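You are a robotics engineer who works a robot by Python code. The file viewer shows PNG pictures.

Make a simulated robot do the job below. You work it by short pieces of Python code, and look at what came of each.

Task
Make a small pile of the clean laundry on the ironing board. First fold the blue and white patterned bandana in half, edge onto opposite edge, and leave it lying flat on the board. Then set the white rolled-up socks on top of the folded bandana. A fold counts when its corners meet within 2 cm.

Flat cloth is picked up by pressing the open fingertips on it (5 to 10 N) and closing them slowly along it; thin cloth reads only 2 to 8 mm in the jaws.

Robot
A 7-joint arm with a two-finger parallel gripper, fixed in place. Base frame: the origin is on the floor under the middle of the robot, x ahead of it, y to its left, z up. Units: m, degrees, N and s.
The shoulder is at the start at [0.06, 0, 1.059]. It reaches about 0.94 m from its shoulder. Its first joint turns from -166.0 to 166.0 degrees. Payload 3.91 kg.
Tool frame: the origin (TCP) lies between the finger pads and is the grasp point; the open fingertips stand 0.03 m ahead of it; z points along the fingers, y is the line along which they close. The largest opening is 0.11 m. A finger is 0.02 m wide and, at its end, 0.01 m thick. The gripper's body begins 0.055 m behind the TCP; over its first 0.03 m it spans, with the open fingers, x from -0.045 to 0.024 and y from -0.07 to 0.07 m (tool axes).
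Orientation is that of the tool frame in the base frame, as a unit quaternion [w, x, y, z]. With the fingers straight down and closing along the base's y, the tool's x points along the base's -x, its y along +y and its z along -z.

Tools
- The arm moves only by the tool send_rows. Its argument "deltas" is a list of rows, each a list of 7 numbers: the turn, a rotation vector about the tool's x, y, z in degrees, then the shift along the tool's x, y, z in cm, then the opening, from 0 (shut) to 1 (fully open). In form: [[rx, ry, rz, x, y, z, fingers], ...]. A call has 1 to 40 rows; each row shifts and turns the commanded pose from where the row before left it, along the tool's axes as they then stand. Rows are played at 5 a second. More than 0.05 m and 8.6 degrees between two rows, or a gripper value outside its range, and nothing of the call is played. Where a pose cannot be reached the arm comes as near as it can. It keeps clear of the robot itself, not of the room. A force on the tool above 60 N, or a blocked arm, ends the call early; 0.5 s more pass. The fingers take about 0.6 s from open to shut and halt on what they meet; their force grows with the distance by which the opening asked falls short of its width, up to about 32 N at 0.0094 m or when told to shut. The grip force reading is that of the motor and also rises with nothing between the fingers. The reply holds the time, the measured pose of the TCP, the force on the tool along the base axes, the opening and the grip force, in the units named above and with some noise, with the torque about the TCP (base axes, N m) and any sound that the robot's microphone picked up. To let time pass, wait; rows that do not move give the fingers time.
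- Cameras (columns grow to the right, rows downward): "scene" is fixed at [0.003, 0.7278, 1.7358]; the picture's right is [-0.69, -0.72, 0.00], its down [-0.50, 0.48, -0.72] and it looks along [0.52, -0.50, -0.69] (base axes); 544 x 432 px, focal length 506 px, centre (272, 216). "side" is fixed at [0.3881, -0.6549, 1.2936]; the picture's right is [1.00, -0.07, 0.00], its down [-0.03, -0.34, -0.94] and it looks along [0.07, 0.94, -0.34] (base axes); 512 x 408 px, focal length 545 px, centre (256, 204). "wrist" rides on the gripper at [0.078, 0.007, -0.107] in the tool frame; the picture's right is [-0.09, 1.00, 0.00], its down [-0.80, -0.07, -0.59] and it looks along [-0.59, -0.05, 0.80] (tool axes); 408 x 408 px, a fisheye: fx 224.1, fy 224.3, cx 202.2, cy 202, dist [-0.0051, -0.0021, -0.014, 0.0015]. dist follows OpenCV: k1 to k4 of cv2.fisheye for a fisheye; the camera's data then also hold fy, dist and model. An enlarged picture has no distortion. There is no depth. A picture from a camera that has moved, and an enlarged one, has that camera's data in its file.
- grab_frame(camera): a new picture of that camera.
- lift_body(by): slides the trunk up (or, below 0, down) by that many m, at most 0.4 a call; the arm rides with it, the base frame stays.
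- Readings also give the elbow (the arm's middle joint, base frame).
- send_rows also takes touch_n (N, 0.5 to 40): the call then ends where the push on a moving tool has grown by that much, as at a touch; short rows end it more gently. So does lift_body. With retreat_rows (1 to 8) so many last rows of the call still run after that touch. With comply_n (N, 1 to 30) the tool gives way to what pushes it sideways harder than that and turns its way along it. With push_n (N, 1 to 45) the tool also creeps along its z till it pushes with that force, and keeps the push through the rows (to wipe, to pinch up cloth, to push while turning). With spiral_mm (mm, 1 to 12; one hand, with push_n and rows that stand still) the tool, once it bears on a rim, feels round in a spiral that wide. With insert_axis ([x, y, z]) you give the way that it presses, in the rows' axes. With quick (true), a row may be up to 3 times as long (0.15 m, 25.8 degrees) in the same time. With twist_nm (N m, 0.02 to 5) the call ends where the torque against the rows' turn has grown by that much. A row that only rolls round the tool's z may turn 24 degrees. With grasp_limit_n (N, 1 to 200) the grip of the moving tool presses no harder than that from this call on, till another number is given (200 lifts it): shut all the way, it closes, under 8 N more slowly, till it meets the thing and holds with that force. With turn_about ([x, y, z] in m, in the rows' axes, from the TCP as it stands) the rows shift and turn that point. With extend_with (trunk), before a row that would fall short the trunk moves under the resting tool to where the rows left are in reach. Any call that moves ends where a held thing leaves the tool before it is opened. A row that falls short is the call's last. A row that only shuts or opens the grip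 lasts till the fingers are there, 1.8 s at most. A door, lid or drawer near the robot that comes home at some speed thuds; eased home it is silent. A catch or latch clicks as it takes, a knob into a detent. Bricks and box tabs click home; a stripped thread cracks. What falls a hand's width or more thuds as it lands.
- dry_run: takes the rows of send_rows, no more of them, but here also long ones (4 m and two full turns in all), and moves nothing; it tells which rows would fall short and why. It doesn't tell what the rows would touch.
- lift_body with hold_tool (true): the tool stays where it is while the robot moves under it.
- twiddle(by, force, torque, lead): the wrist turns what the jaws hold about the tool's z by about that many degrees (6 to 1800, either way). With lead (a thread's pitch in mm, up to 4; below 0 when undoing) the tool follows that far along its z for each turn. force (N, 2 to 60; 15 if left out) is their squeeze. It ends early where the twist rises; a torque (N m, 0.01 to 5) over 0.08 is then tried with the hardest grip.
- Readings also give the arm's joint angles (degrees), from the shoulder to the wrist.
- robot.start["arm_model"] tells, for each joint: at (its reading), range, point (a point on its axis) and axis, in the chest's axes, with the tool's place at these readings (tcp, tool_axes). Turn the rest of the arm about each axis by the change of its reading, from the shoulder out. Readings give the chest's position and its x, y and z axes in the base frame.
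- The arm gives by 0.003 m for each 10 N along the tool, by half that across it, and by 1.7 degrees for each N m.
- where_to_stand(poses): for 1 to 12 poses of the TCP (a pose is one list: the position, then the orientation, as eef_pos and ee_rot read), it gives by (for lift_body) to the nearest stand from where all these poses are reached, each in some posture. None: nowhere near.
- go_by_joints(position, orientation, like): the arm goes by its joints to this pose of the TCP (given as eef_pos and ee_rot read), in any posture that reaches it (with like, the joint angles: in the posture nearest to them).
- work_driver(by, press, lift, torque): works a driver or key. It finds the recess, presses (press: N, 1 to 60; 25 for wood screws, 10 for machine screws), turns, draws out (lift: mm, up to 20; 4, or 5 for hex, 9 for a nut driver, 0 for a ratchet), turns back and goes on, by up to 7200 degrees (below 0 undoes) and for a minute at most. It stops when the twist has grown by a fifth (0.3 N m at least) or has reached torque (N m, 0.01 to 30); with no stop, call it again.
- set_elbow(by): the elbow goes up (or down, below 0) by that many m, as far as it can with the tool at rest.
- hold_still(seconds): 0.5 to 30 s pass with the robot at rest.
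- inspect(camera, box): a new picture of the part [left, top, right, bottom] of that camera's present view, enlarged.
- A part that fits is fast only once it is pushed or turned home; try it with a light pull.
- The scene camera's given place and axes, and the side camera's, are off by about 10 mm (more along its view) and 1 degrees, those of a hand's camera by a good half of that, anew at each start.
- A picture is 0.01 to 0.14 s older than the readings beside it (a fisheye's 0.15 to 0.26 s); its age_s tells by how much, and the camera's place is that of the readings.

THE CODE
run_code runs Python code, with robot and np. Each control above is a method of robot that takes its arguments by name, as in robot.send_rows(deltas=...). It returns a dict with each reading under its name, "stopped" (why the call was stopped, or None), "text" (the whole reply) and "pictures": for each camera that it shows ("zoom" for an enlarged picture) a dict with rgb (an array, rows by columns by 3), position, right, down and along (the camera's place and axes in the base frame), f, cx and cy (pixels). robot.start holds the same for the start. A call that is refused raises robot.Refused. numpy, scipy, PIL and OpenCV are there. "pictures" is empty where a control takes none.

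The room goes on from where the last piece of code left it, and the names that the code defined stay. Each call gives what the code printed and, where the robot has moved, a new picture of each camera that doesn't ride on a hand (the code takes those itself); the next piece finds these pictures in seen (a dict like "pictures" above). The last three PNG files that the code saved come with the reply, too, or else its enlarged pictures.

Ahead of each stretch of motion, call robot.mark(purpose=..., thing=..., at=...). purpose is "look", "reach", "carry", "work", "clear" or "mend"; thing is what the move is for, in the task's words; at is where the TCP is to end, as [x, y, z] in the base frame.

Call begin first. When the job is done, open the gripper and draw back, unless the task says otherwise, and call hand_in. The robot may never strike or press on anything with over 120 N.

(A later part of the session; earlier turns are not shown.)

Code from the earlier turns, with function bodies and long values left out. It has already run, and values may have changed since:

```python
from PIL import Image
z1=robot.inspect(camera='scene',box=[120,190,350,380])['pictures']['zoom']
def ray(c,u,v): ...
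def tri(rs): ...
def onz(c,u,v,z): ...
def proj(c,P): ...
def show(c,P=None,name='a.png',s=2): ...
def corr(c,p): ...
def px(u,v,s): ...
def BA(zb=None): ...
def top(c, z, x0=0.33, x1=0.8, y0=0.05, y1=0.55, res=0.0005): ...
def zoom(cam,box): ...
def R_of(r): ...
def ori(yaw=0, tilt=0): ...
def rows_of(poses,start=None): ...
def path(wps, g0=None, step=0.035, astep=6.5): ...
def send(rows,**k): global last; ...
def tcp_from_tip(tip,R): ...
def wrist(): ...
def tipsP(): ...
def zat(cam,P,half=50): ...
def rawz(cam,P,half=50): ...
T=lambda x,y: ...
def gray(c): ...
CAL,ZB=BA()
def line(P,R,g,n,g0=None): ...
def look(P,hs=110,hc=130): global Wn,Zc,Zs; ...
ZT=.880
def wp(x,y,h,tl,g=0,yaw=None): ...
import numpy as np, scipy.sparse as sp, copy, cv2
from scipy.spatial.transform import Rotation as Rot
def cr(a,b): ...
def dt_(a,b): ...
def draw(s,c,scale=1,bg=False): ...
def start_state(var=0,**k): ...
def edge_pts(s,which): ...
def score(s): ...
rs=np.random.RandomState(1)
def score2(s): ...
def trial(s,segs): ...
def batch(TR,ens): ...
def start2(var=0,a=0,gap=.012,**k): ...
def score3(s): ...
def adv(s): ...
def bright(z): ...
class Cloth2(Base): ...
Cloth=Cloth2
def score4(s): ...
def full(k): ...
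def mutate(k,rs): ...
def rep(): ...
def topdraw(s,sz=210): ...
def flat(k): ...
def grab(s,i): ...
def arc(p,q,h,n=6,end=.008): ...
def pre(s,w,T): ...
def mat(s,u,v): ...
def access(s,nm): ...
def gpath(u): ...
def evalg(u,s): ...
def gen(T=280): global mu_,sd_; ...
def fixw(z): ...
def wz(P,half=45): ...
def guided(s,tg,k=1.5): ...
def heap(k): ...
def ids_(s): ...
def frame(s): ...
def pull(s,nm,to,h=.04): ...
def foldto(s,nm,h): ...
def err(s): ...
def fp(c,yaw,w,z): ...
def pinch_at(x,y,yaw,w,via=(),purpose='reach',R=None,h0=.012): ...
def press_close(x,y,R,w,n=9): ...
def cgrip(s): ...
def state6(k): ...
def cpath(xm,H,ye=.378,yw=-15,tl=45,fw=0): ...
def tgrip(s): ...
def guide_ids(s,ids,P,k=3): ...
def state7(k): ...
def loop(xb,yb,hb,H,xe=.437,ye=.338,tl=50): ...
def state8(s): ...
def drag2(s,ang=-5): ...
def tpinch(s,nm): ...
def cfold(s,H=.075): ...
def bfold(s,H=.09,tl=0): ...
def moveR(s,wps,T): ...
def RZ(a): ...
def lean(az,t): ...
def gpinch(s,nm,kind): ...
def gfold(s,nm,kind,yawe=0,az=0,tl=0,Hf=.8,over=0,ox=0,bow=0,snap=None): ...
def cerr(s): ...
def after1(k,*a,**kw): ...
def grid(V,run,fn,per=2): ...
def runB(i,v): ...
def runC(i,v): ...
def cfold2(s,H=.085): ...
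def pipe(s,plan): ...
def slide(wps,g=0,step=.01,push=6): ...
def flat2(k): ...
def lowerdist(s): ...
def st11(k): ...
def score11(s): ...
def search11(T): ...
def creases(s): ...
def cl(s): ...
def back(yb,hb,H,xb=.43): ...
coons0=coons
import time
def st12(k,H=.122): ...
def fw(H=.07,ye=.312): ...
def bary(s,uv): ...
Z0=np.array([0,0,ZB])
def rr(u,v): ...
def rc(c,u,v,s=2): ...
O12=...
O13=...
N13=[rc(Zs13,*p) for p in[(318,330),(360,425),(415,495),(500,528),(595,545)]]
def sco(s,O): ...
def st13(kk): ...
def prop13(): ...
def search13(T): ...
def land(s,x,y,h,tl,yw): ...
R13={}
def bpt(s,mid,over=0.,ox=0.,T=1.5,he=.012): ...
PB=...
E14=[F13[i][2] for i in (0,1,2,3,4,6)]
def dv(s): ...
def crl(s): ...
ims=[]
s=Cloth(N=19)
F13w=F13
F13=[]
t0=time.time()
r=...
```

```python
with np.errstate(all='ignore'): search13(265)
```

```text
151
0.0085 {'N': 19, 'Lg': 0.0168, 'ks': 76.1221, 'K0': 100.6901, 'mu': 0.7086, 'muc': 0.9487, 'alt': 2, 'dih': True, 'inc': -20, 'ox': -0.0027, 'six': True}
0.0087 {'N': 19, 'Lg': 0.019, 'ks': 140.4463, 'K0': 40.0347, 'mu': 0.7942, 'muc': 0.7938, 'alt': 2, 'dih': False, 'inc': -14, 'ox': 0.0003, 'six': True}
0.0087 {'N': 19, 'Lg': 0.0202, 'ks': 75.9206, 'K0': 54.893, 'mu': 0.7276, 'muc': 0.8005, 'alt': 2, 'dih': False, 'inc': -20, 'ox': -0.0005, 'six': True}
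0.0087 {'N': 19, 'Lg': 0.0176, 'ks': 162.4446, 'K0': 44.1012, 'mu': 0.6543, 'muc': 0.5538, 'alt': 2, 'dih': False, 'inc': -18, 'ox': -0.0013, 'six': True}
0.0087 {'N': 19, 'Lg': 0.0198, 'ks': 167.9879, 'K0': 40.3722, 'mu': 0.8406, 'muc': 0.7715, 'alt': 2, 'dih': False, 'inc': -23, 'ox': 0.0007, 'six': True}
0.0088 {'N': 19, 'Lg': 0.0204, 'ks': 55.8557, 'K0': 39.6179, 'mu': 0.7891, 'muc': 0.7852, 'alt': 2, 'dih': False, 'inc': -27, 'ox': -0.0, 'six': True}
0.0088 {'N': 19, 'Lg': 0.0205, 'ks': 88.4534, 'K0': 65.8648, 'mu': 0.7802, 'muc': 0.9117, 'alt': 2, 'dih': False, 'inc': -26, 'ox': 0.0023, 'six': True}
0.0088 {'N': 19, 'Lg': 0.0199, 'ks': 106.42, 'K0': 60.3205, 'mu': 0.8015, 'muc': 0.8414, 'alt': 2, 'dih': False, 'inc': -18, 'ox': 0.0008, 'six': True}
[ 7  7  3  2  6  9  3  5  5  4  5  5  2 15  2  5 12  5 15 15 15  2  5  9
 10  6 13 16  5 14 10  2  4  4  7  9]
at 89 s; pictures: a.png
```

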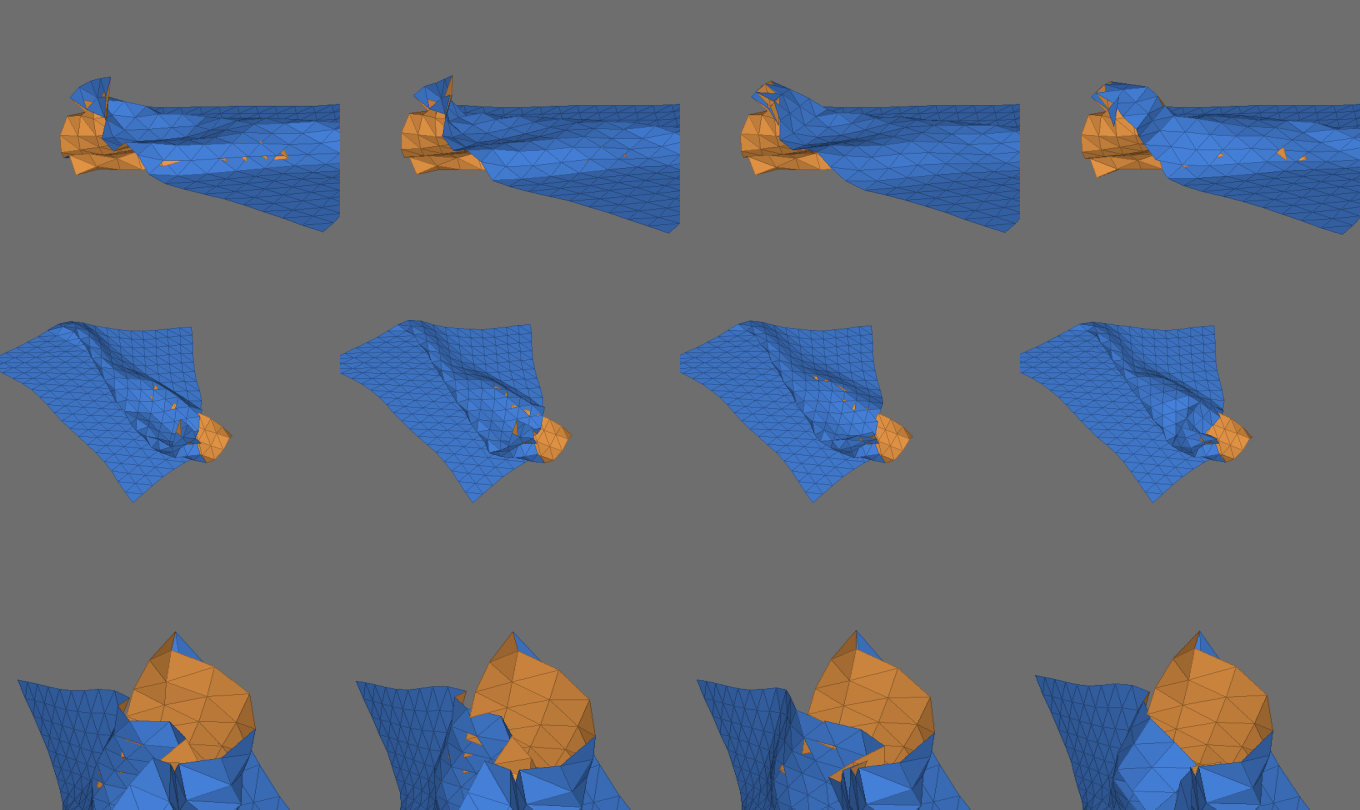

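```python
E15=[F13[i][2] for i in (0,1,3,4,7)]+[r[2] for r in F13 if r[1]['N']==17][:1]
t0=time.time();ims=[];R15={}
for v in [(.445,.283,.014,55,40),(.455,.283,.014,55,40),(.455,.293,.014,55,40),(.467,.285,.014,55,40),(.455,.285,.014,55,25)]:
    r=[land(s,*v) for s in E15];R15[v]=r;print(v,[tuple(np.round(s.x[0,:2]*1000).astype(int).tolist()) for s in r],[cl(s) for s in r])
    r2=[bpt(s,PB['m'],-.005,.006) for s in r];print('  ',[cerr(s) for s in r2],[dv(s)[:2] for s in r2],int(time.time()-t0));ims.append(np.hstack([topdraw(s) for s in r2]))
Image.fromarray(np.vstack(ims)).save('a.png')
```

```text
(0.445, 0.283, 0.014, 55, 40) [(385, 314), (384, 309), (399, 288), (384, 312), (392, 287), (408, 258)] [9, 9, 9, 9, 9, 9]
   [(15, 11), (26, 26), (20, 21), (26, 26), (22, 20), (12, 19)] [[-11, 12], [-26, 2], [-15, 14], [-27, 2], [-22, 6], [-7, 10]] 16
(0.455, 0.283, 0.014, 55, 40) [(386, 315), (384, 285), (384, 311), (384, 312), (390, 323), (388, 298)] [9, 9, 9, 9, 9, 8]
   [(16, 11), (24, 20), (20, 21), (27, 26), (22, 20), (17, 16)] [[-11, 12], [-21, 12], [-15, 14], [-27, 1], [-22, 5], [-11, 14]] 30
(0.455, 0.293, 0.014, 55, 40) [(387, 313), (387, 315), (407, 292), (387, 318), (390, 325), (401, 294)] [9, 9, 9, 9, 9, 9]
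   [(34, 6), (24, 22), (24, 18), (25, 23), (22, 19), (17, 19)] [[-1, 34], [-22, 9], [-19, 16], [-24, 9], [-21, 8], [-11, 14]] 47
(0.467, 0.285, 0.014, 55, 40) [(388, 283), (386, 298), (407, 286), (385, 314), (388, 320), (379, 288)] [9, 9, 9, 9, 9, 9]
   [(16, 9), (32, 25), (22, 16), (26, 25), (22, 20), (10, 15)] [[-8, 15], [-24, -21], [-15, 16], [-27, 2], [-23, 4], [-6, 9]] 66
(0.455, 0.285, 0.014, 55, 25) [(386, 316), (384, 310), (386, 315), (385, 313), (388, 320), (400, 259)] [9, 9, 9, 9, 9, 9]
   [(16, 11), (25, 25), (21, 21), (26, 25), (22, 20), (13, 22)] [[-11, 12], [-26, 4], [-14, 16], [-26, 4], [-22, 6], [-11, -1]] 84
at 89 s; pictures: a.png
```

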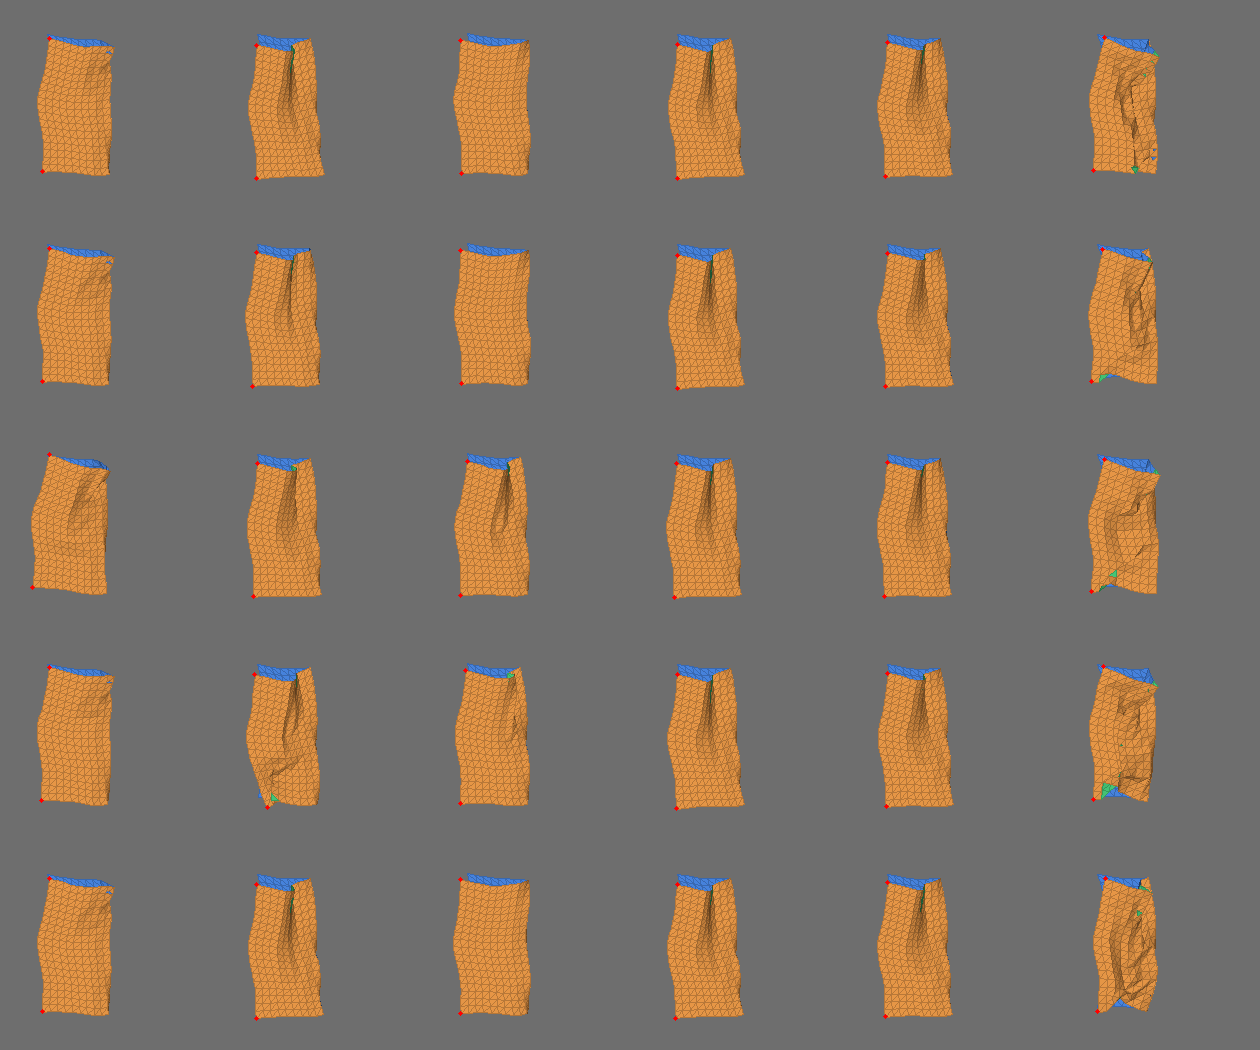

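```python
ws=[wp(.444,.274,.023,54,0,41),wp(.452,.286,.0145,54,0,38)]
ps=path(ws,g0=0,step=.012,astep=7);P,R,_=ws[-1]
for w_ in (.008,.02,.035,.05,.055): ps.append((P+R.apply([0,-(w_/2+.002),0]),R,w_/.11))
r=rows_of(ps);t=robot.dry_run(deltas=r)['text'];print(len(r),t)
assert 'every row' in t
print('body low',min((P+R.apply([a,b,-.055]))[2] for a in(-.045,.024) for b in(-.07,.07))-ZT)
robot.mark(purpose='work',thing='blue and white patterned bandana',at=[float(v) for v in ps[-1][0]])
send(r)
look([0.48,0.27,0.90],75,100)
Z=wz([0.435,0.27,0.895],75);show(bright(Z),None,'a.png',2.5);show(bright(Zs),None,'b.png')
```

```text
11 every row is in reach
body low 0.007830556838613778
{'stopped': None, 'clock': 91.0, 'eef_pos': [0.4474, 0.2917, 0.9343], 'ee_rot': [0.146, -0.29, 0.842, -0.431], 'force': [-0.5, -1.0, -0.3], 'wrist_torque': [0.0, 0.02, -0.01], 'grip_width': 0.0549, 'finger_force': 0.1}
at 91 s; pictures: scene, side, c.png, a.png, b.png
```

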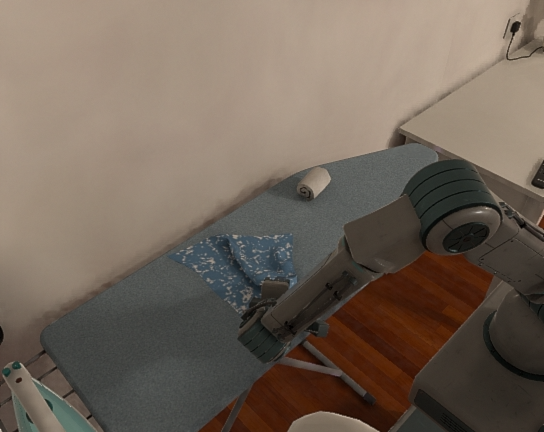

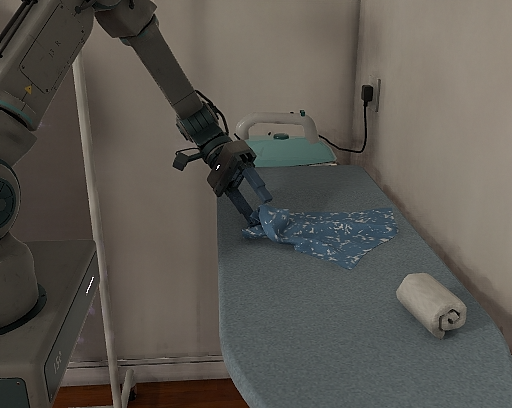

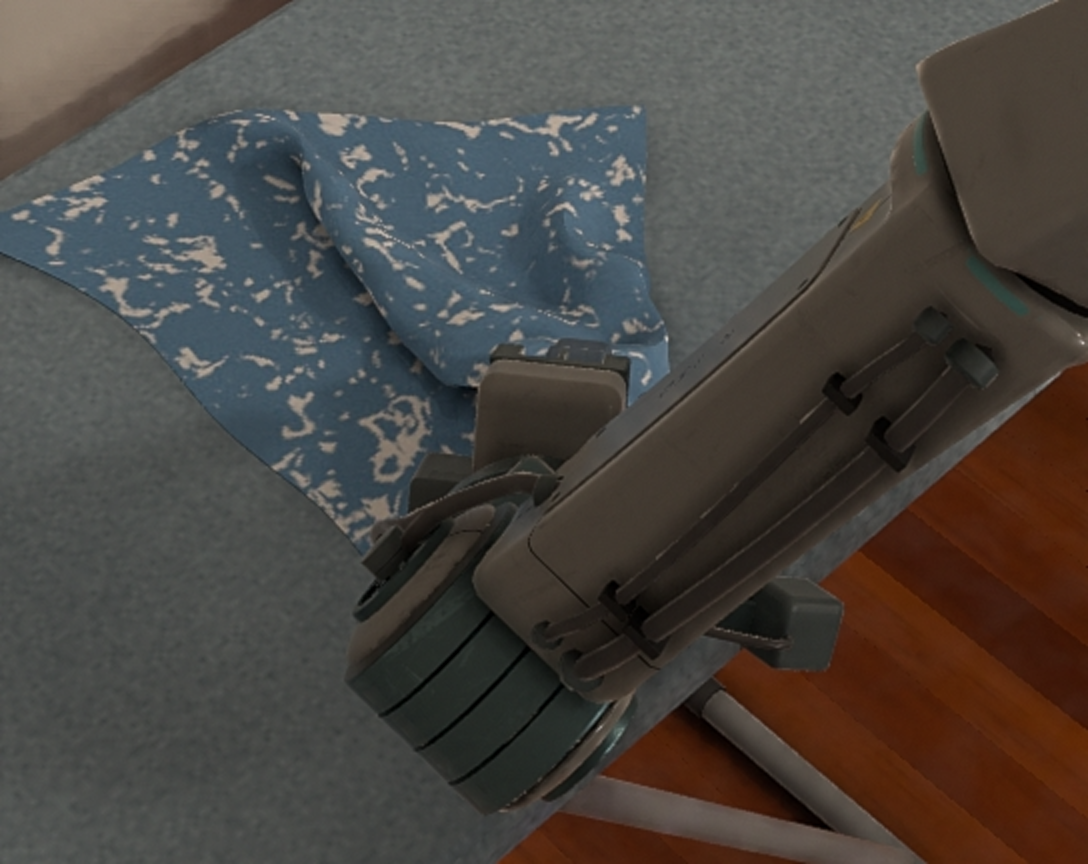

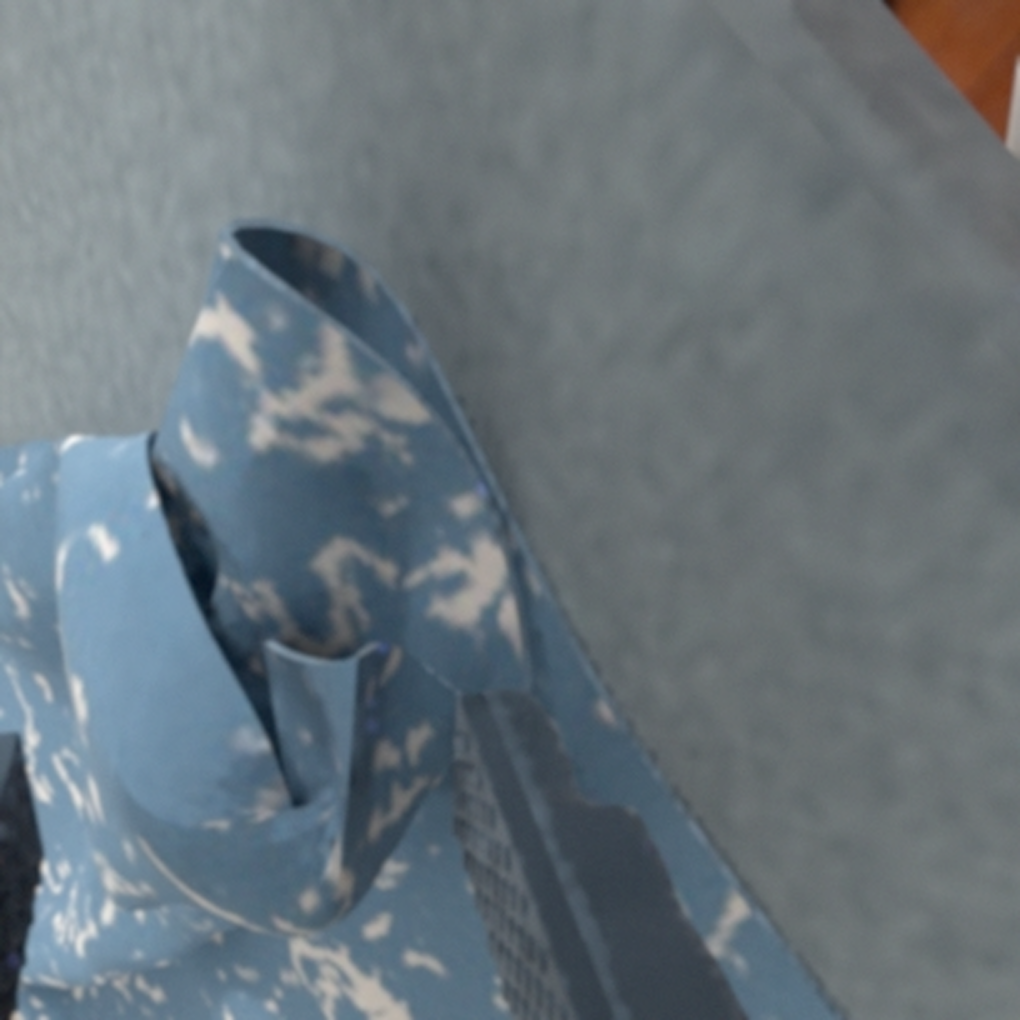

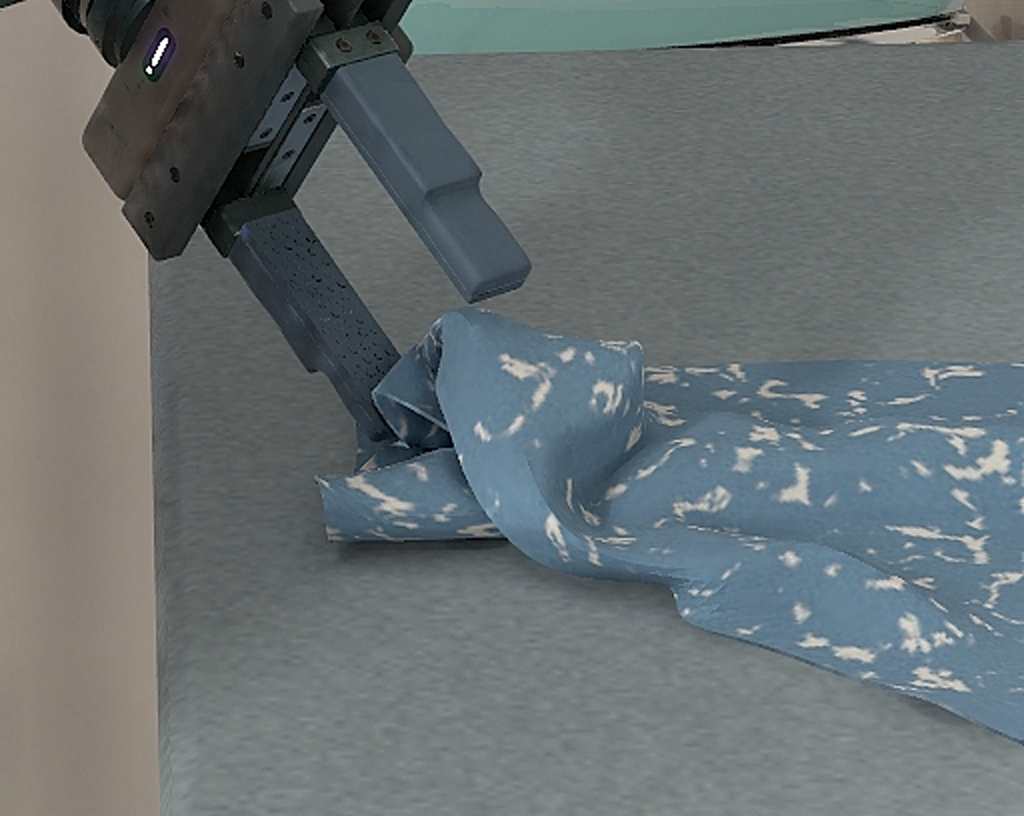

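```python
Z14,Zs14,Zc14,Wn14=Z,Zs,Zc,Wn
a14=wz([0.452,0.28,0.905],36);show(bright(a14),None,'a.png',2.5)
b14=zat('side',[0.465,0.275,0.905],42);show(bright(b14),None,'b.png',3)
show(Wn,None,'c.png',3)
print(np.round(np.array(tipsP())-[0,0,ZB],4))
for n,a,b in[('apex',(222,238),(316,476)),('k',(372,648),(373,394)),('tip',(265,642),(447,432))]:
    X,e=tri([ray(Z,*px(*a,2.5)),ray(Zs,*px(*b,2))]);print(n,X-[0,0,ZB],e)
```

```text
[[0.4837 0.2614 0.0679]
 [0.468  0.2491 0.068 ]
 [0.4801 0.266  0.0598]
 [0.4643 0.2537 0.0599]
 [0.4602 0.2912 0.0153]
 [0.4444 0.279  0.0154]
 [0.4566 0.2959 0.0072]
 [0.4408 0.2836 0.0073]]
apex [0.4233 0.2243 0.0233] [0.0004, 0.0004]
k [0.4405 0.2711 0.0254] [0.0007, 0.0007]
tip [0.4608 0.256  0.0216] [0.0011, 0.0011]
at 91 s; pictures: a.png, b.png, c.png
```

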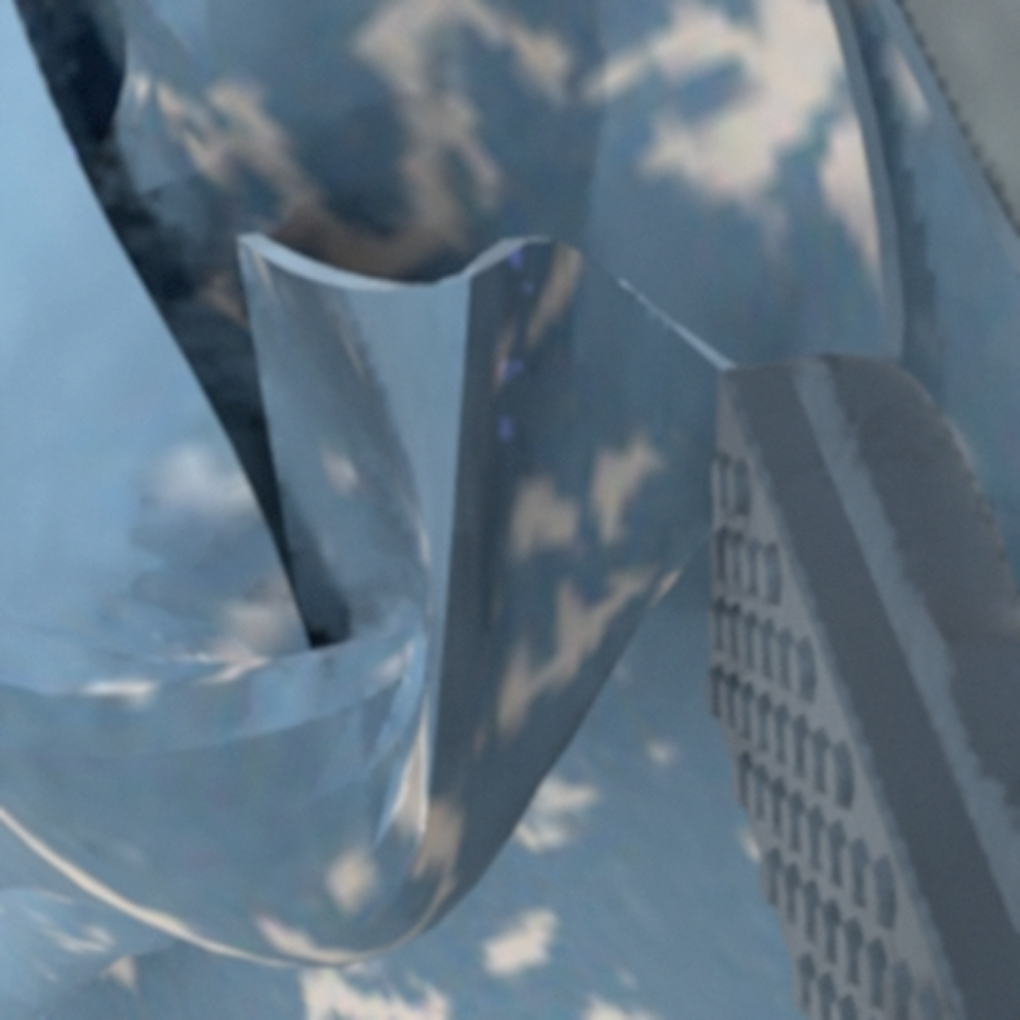

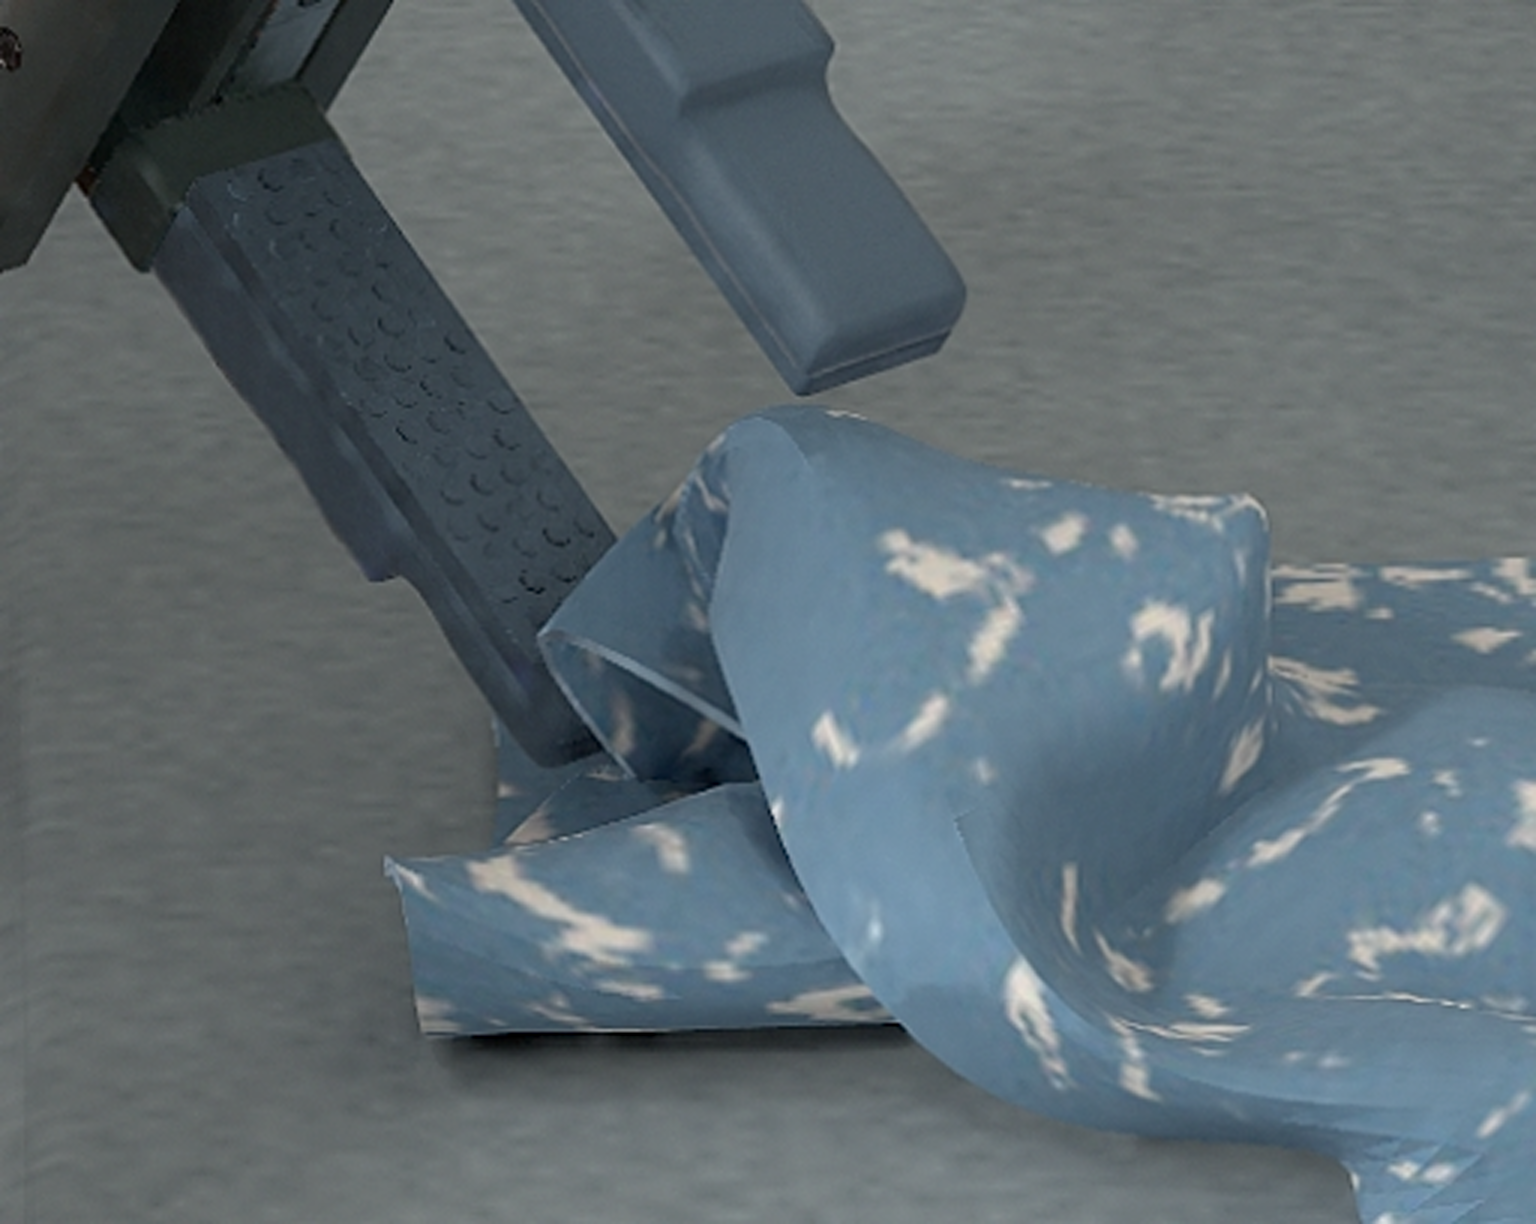

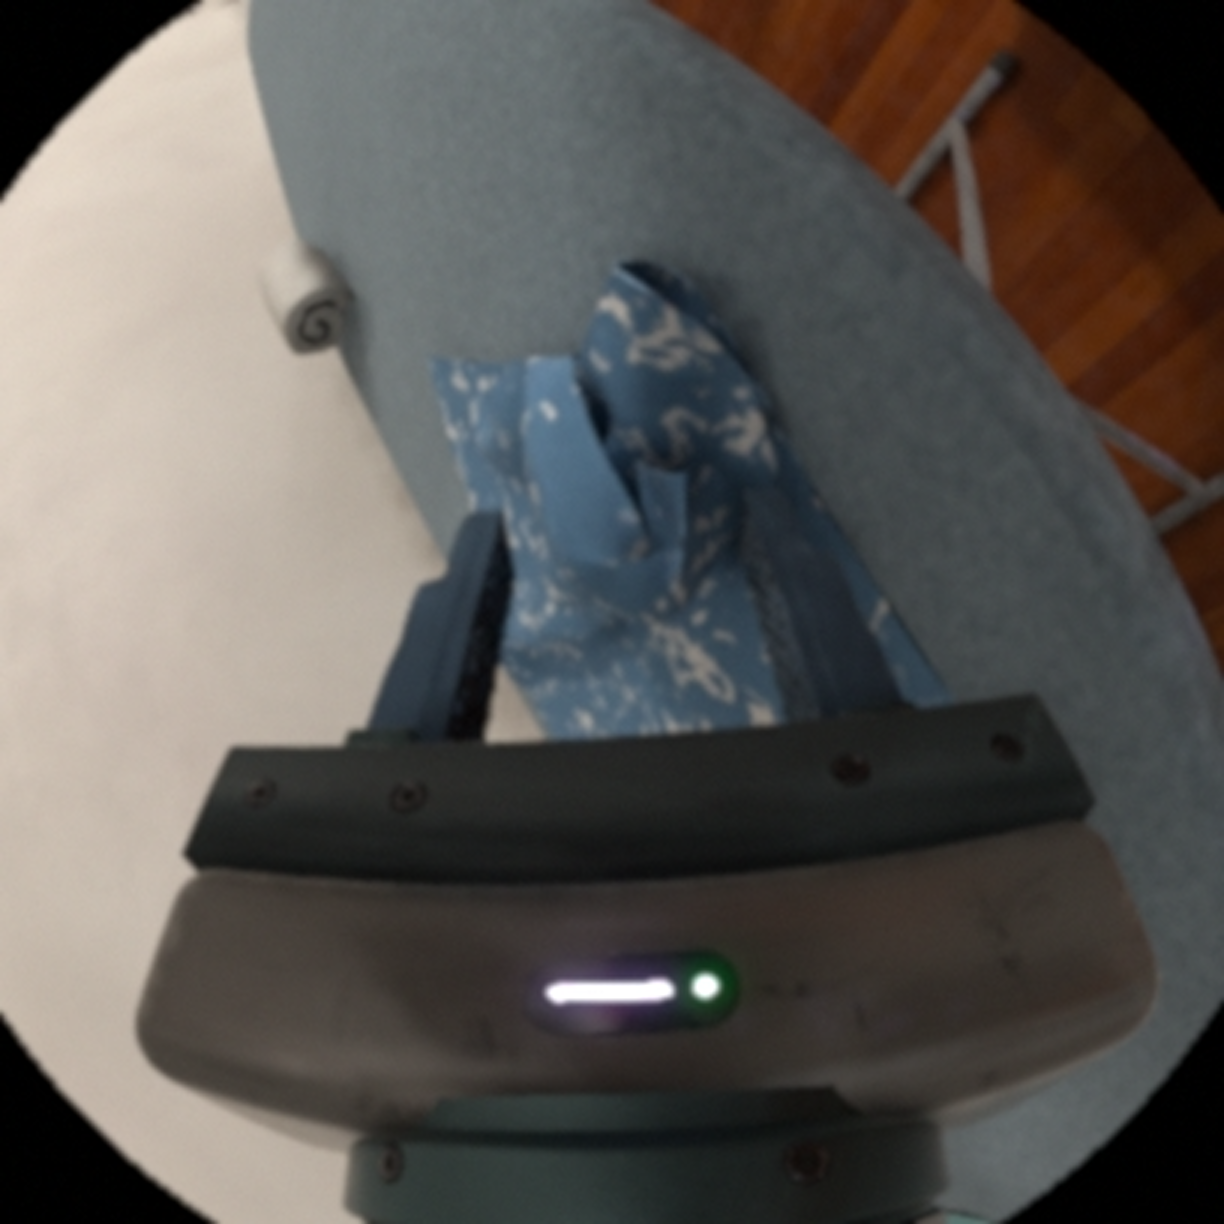

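```python
def T2(c1,a,s1,c2,b,s2):
    X,e=tri([ray(c1,*px(*a,s1)),ray(c2,*px(*b,s2))]);return np.round(X-Z0,4),e[0]
print('k',T2(a14,(545,240),2.5,b14,(538,635),3))
for t_ in (1,1.1,1.2,1.3,1.4): print('tip',t_,T2(a14,(240,238),2.5,b14,tuple(np.array([545,630])+t_*np.array([200,100])),3))
print('spotin',T2(a14,(630,475),2.5,b14,(622,738),3))
print('spot1',T2(Z14,(103,543),2.5,b14,(838,738),3),'blot',T2(Z14,(78,700),2.5,b14,(935,570),3),'edge',T2(Z14,(153,498),2.5,b14,(778,810),3))
for p in [(415,850),(400,930),(300,960),(150,910)]: print('top',p,T2(a14,p,2.5,b14,(770,410),3))
print('blotch',T2(a14,(412,800),2.5,b14,(712,452),3))
print('bottom',T2(Z14,(345,252),2.5,b14,(422,1033),3),T2(Z14,(300,226),2.5,b14,(422,1033),3),T2(Z14,(375,275),2.5,b14,(422,1033),3))
print('z',onz(Z14,*px(470,580,2.5),ZB+.004),'edge end',onz(Z14,*px(530,690,2.5),ZB+.004))
print('streak2',T2(Z14,(232,335),2.5,b14,(500,875),3))
Image.fromarray(top(Z14,ZB+.002,.39,.53,.17,.34,.0002)).save('a.png')
fl=top(z1,ZB,.38,.52,.13,.36,.0002);Image.fromarray(fl).save('b.png')
```

```text
k (array([0.4398, 0.272 , 0.0248]), 0.0015)
tip 1 (array([0.461 , 0.2562, 0.0221]), 0.0006)
tip 1.1 (array([0.4629, 0.2555, 0.0211]), 0.0004)
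tip 1.2 (array([0.4647, 0.2549, 0.02  ]), 0.0002)
tip 1.3 (array([0.4666, 0.2542, 0.019 ]), 0.0)
tip 1.4 (array([0.4684, 0.2535, 0.018 ]), 0.0002)
spotin (array([0.4516, 0.2793, 0.0135]), 0.0029)
spot1 (array([0.4678, 0.2304, 0.0319]), 0.0002) blot (array([0.4789, 0.2465, 0.0428]), 0.0003) edge (array([0.4618, 0.2297, 0.0246]), 0.0002)
top (415, 850) (array([0.4639, 0.2925, 0.0377]), 0.0045)
top (400, 930) (array([0.4651, 0.295 , 0.0383]), 0.0027)
top (300, 960) (array([0.466 , 0.293 , 0.0413]), 0.0004)
top (150, 910) (array([0.4662, 0.2865, 0.0454]), 0.0012)
blotch (array([0.4589, 0.29  , 0.0365]), 0.002)
bottom (array([0.4271, 0.2262, 0.0038]), 0.0009) (array([0.4271, 0.2205, 0.0067]), 0.0014) (array([0.4272, 0.2303, 0.0018]), 0.0008)
z [0.4422 0.2667 0.8831] edge end [0.4445 0.2827 0.8831]
streak2 (array([0.4347, 0.228 , 0.0196]), 0.0006)
at 91 s; pictures: a.png, b.png
```

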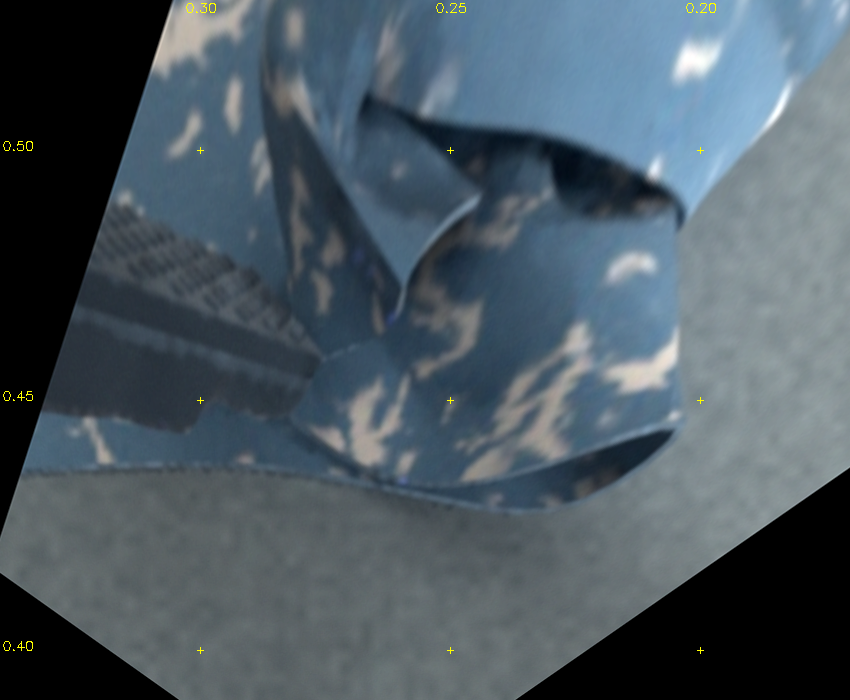

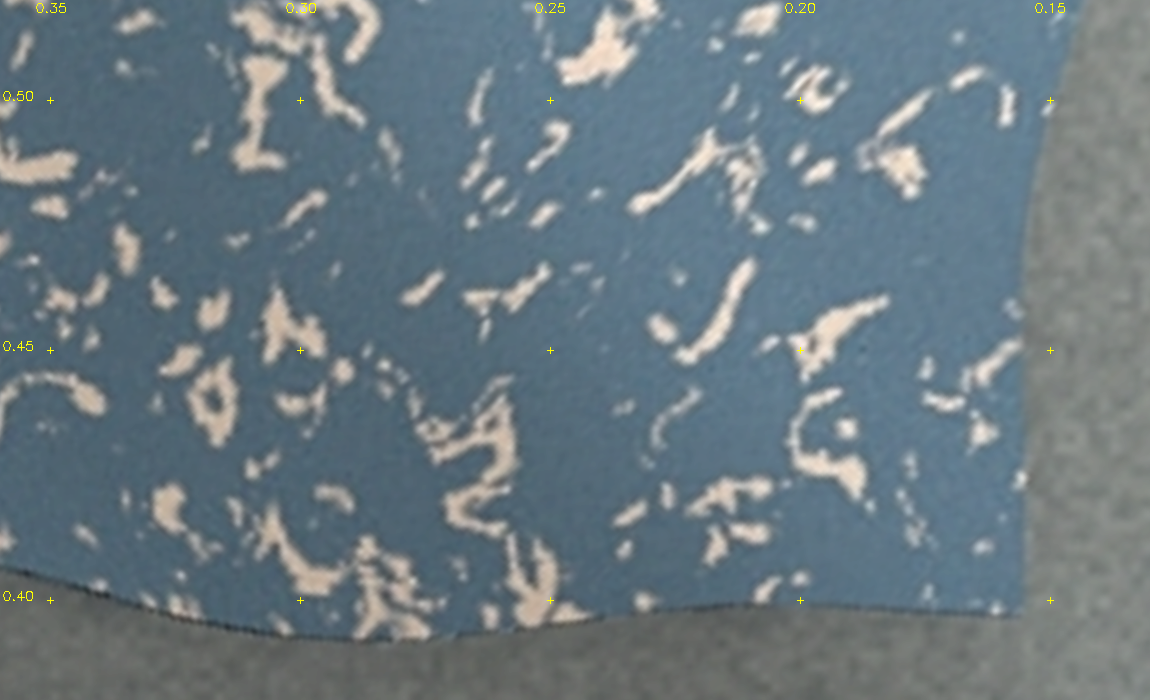

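```python
f2=lambda u,v:((.52-(.36-.0002*u))/.0004,(.78-(.52-.0002*v))/.0004)
O14=[((528,966),(.4233,.2243,.0233))]*2+[(f2(775,603),(.4398,.272,.0248))]*2+[(f2(535,595),(.4422,.2667,.004)),((911,959),rc(a14,240,238,2.5)),(f2(1007,105),(.4678,.2304,.0319)),(f2(903,170),(.4789,.2465,.0428))]
O11=[(f2(385,620),rc(Z,0,0))]*0
def st14(kk,stop=False):
    k=dict(kk);inc=k.pop('inc');ox=k.pop('ox');six=k.pop('six');oz=k.pop('oz')
    s=Cloth(**k);N=s.N;h=s.h;s.x[:]=RZ(1.0).apply(s.x-s.x[-1])+[.7415,.3635,0];s.x[:,2]+=np.random.RandomState(0).rand(N*N)*2e-4
    ids=[0,1,2]+([N+1] if six else []);of=np.array([[-.003,-.007,0.001],[0,0,h],[0,.002,0],[h,0,h]])[:len(ids)]
    of=Rot.from_euler('y',inc,degrees=True).apply(of)+[ox,0,oz]
    s.pinch(ids,[.437,.11,.004-oz],of,.4)
    s.move([(.43,.118,.032,0,0),(.431,.15,.074,14,12),(.435,.214,.096,34,28),(.439,.277,.071,52,43)],1.6);e=[score11(s)]*5
    s.move([(.437,.228,.102,38,33),(.433,.172,.103,24,20),(.431,.143,.070,16,14)],1.2);s.wait(.1);e+=sco(s,O12)
    s.move([(.433,.205,.060,34,28),(.436,.263,.034,52,42)],1.2);s.wait(.1);e+=sco(s,O13)
    E=s.x[::N];E=np.vstack([E[:-1]*(1-a)+E[1:]*a for a in(0,.25,.5,.75)])
    e+=[np.linalg.norm(np.cross(E-p,d),axis=1).min() for p,d in N13]
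    s.move([(.444,.274,.023,54,41),(.452,.286,.0145,54,38)],.5);s.release(.4);e+=[min(v,.04) for v in sco(s,O14)]
    return float(np.sqrt(np.mean(np.square(e)))),kk,s,np.round(np.array(e)*1000).astype(int)
F14=[]
def prop14():
    if len(F14)<130: return dict(N=13,Lg=round(float(np.exp(rs.uniform(np.log(.008),np.log(.035)))),4),ks=round(float(np.exp(rs.uniform(2,6.2))),1),K0=round(float(np.exp(rs.uniform(3.3,6))),1),mu=round(rs.uniform(.45,1),2),muc=round(rs.uniform(.6,1.2),2),alt=[2,2,True,False][rs.randint(4)],dih=bool(rs.rand()<.35),inc=round(rs.uniform(-25,25)),ox=round(rs.uniform(-.008,.006),4),oz=round(rs.uniform(-.012,0),4),six=bool(rs.rand()<.5))
    k=dict(F14[rs.randint(12)][1])
    for a,sg in(('Lg',.15),('ks',.4),('K0',.4),('mu',.15),('muc',.15)): k[a]=round(k[a]*float(np.exp(rs.randn()*sg)),4)
    k['K0']=min(k['K0'],450);k['ks']=min(k['ks'],550);k['inc']=round(k['inc']+rs.randn()*6);k['ox']=round(k['ox']+rs.randn()*.002,4);k['oz']=round(k['oz']+rs.randn()*.002,4)
    return k
def search14(T):
    t0=time.time()
    while time.time()-t0<T:
        try: r=st14(prop14())
        except ValueError: continue
        if np.isfinite(r[0]): F14.append(r);F14.sort(key=lambda f:f[0])
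    print(len(F14))
    for r in F14[:8]: print(round(r[0],4),r[1])
    print(F14[0][3])
    En=[r[2] for r in F14[:4]]
    Image.fromarray(np.vstack([np.hstack([draw(s,c) for s in En]) for c in (Zs14,Zc14,Z14)])).save('a.png')
with np.errstate(all='ignore'): search14(265)
```

```text
108
0.0158 {'N': 13, 'Lg': 0.0205, 'ks': 12.6, 'K0': 214.9, 'mu': 0.95, 'muc': 1.0, 'alt': 2, 'dih': False, 'inc': -18, 'ox': 0.0001, 'oz': -0.0, 'six': True}
0.0158 {'N': 13, 'Lg': 0.0086, 'ks': 251.1, 'K0': 49.6, 'mu': 0.95, 'muc': 1.0, 'alt': 2, 'dih': False, 'inc': 14, 'ox': 0.005, 'oz': -0.0034, 'six': False}
0.0161 {'N': 13, 'Lg': 0.0222, 'ks': 177.7, 'K0': 97.5, 'mu': 0.98, 'muc': 0.79, 'alt': 2, 'dih': False, 'inc': -1, 'ox': 0.0002, 'oz': -0.0093, 'six': True}
0.0163 {'N': 13, 'Lg': 0.0154, 'ks': 198.1, 'K0': 51.0, 'mu': 0.71, 'muc': 0.76, 'alt': 2, 'dih': False, 'inc': -2, 'ox': 0.0051, 'oz': -0.0046, 'six': True}
0.0166 {'N': 13, 'Lg': 0.0116, 'ks': 9.5, 'K0': 141.1, 'mu': 0.69, 'muc': 1.12, 'alt': 2, 'dih': False, 'inc': -17, 'ox': 0.0014, 'oz': -0.0117, 'six': True}
0.0166 {'N': 13, 'Lg': 0.025, 'ks': 130.5, 'K0': 163.5, 'mu': 0.63, 'muc': 1.0, 'alt': 2, 'dih': False, 'inc': -19, 'ox': -0.0038, 'oz': -0.0094, 'six': True}
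0.0169 {'N': 13, 'Lg': 0.0083, 'ks': 167.4, 'K0': 96.3, 'mu': 0.88, 'muc': 0.73, 'alt': 2, 'dih': False, 'inc': -13, 'ox': 0.0017, 'oz': -0.0056, 'six': True}
0.017 {'N': 13, 'Lg': 0.0094, 'ks': 50.2, 'K0': 50.4, 'mu': 0.77, 'muc': 0.62, 'alt': 2, 'dih': False, 'inc': -17, 'ox': 0.0003, 'oz': -0.0003, 'six': True}
[10 10 10 10 10  5  4 10 10  8  5 12 10  9  5  2 21  3  9  8 22 16 16 16
  1 13 17 15 11 14 12  6 10 11 12  4 13  4  6 25 25 30 30 24 36 25 37]
at 91 s; pictures: a.png
```

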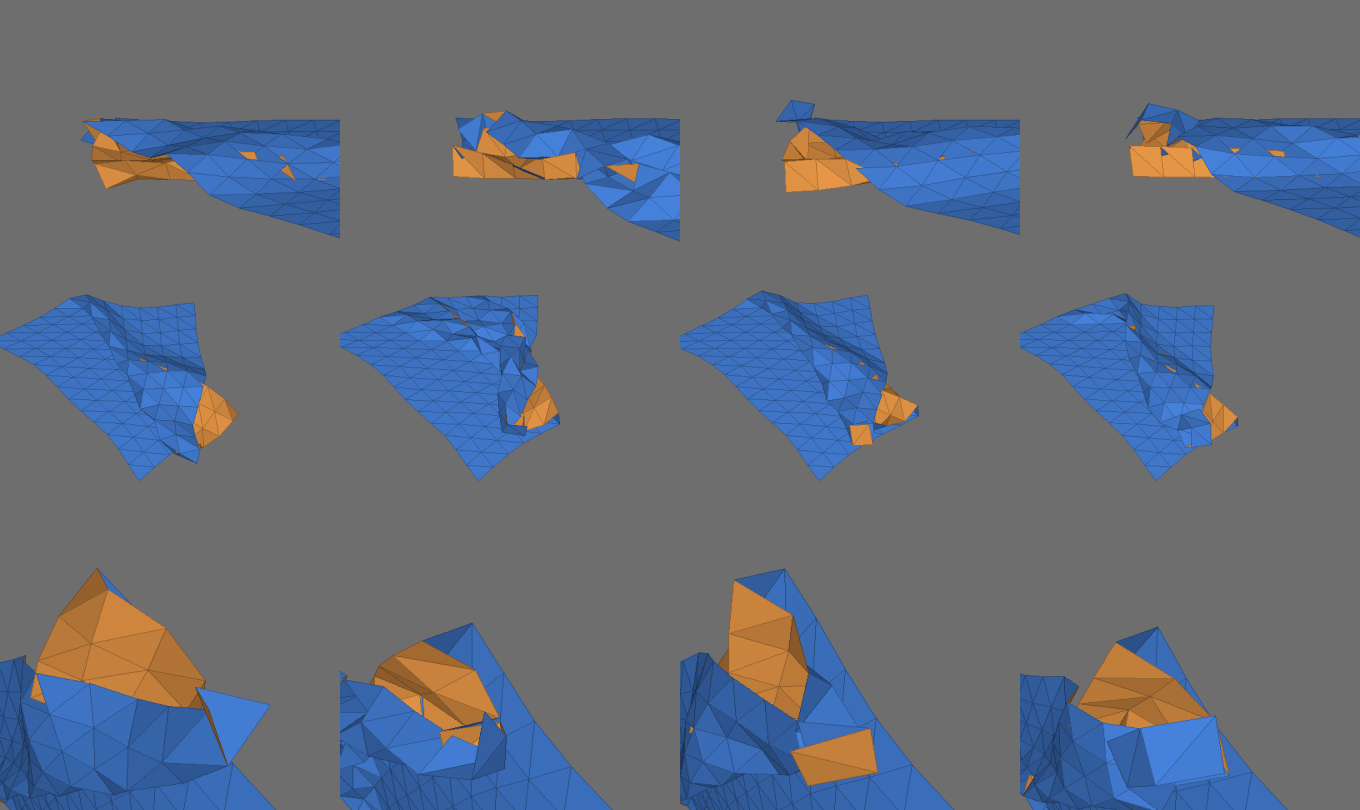

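```python
with np.errstate(all='ignore'): search14(270)
```

```text
250
0.0112 {'N': 13, 'Lg': 0.0125, 'ks': 38.9926, 'K0': 184.9252, 'mu': 1.2454, 'muc': 0.5376, 'alt': 2, 'dih': False, 'inc': -7, 'ox': 0.0021, 'oz': -0.002, 'six': True}
0.0131 {'N': 13, 'Lg': 0.0143, 'ks': 186.4334, 'K0': 52.0635, 'mu': 0.7217, 'muc': 0.6894, 'alt': 2, 'dih': False, 'inc': -10, 'ox': 0.0055, 'oz': -0.002, 'six': True}
0.0132 {'N': 13, 'Lg': 0.0187, 'ks': 36.4327, 'K0': 98.3227, 'mu': 0.918, 'muc': 0.7417, 'alt': 2, 'dih': False, 'inc': -18, 'ox': 0.0026, 'oz': -0.0003, 'six': True}
0.0133 {'N': 13, 'Lg': 0.0148, 'ks': 89.2365, 'K0': 276.4353, 'mu': 1.5549, 'muc': 0.7172, 'alt': 2, 'dih': False, 'inc': -17, 'ox': -0.0041, 'oz': 0.0004, 'six': True}
0.0134 {'N': 13, 'Lg': 0.0183, 'ks': 37.4519, 'K0': 82.414, 'mu': 0.8887, 'muc': 0.797, 'alt': 2, 'dih': False, 'inc': -22, 'ox': 0.0005, 'oz': -0.0031, 'six': True}
0.0136 {'N': 13, 'Lg': 0.0163, 'ks': 28.5144, 'K0': 152.0078, 'mu': 1.1457, 'muc': 0.728, 'alt': 2, 'dih': False, 'inc': -27, 'ox': 0.0006, 'oz': -0.0008, 'six': True}
0.0136 {'N': 13, 'Lg': 0.015, 'ks': 50.8934, 'K0': 144.1159, 'mu': 1.3089, 'muc': 0.7073, 'alt': 2, 'dih': False, 'inc': -18, 'ox': -0.0001, 'oz': -0.0023, 'six': True}
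0.0137 {'N': 13, 'Lg': 0.014, 'ks': 83.5381, 'K0': 103.1849, 'mu': 0.9982, 'muc': 0.8506, 'alt': 2, 'dih': False, 'inc': -34, 'ox': 0.005, 'oz': -0.0006, 'six': True}
[ 8  8  8  8  8  3  3  7 15  8  4  3  3  4  5  2 20  2  5  9 16 10 10 10
 14  1 10 19 16 29 13  3 10  2 11  4  8  3  7  4  4  8  8 12 17 15 31]
at 91 s; pictures: a.png
```

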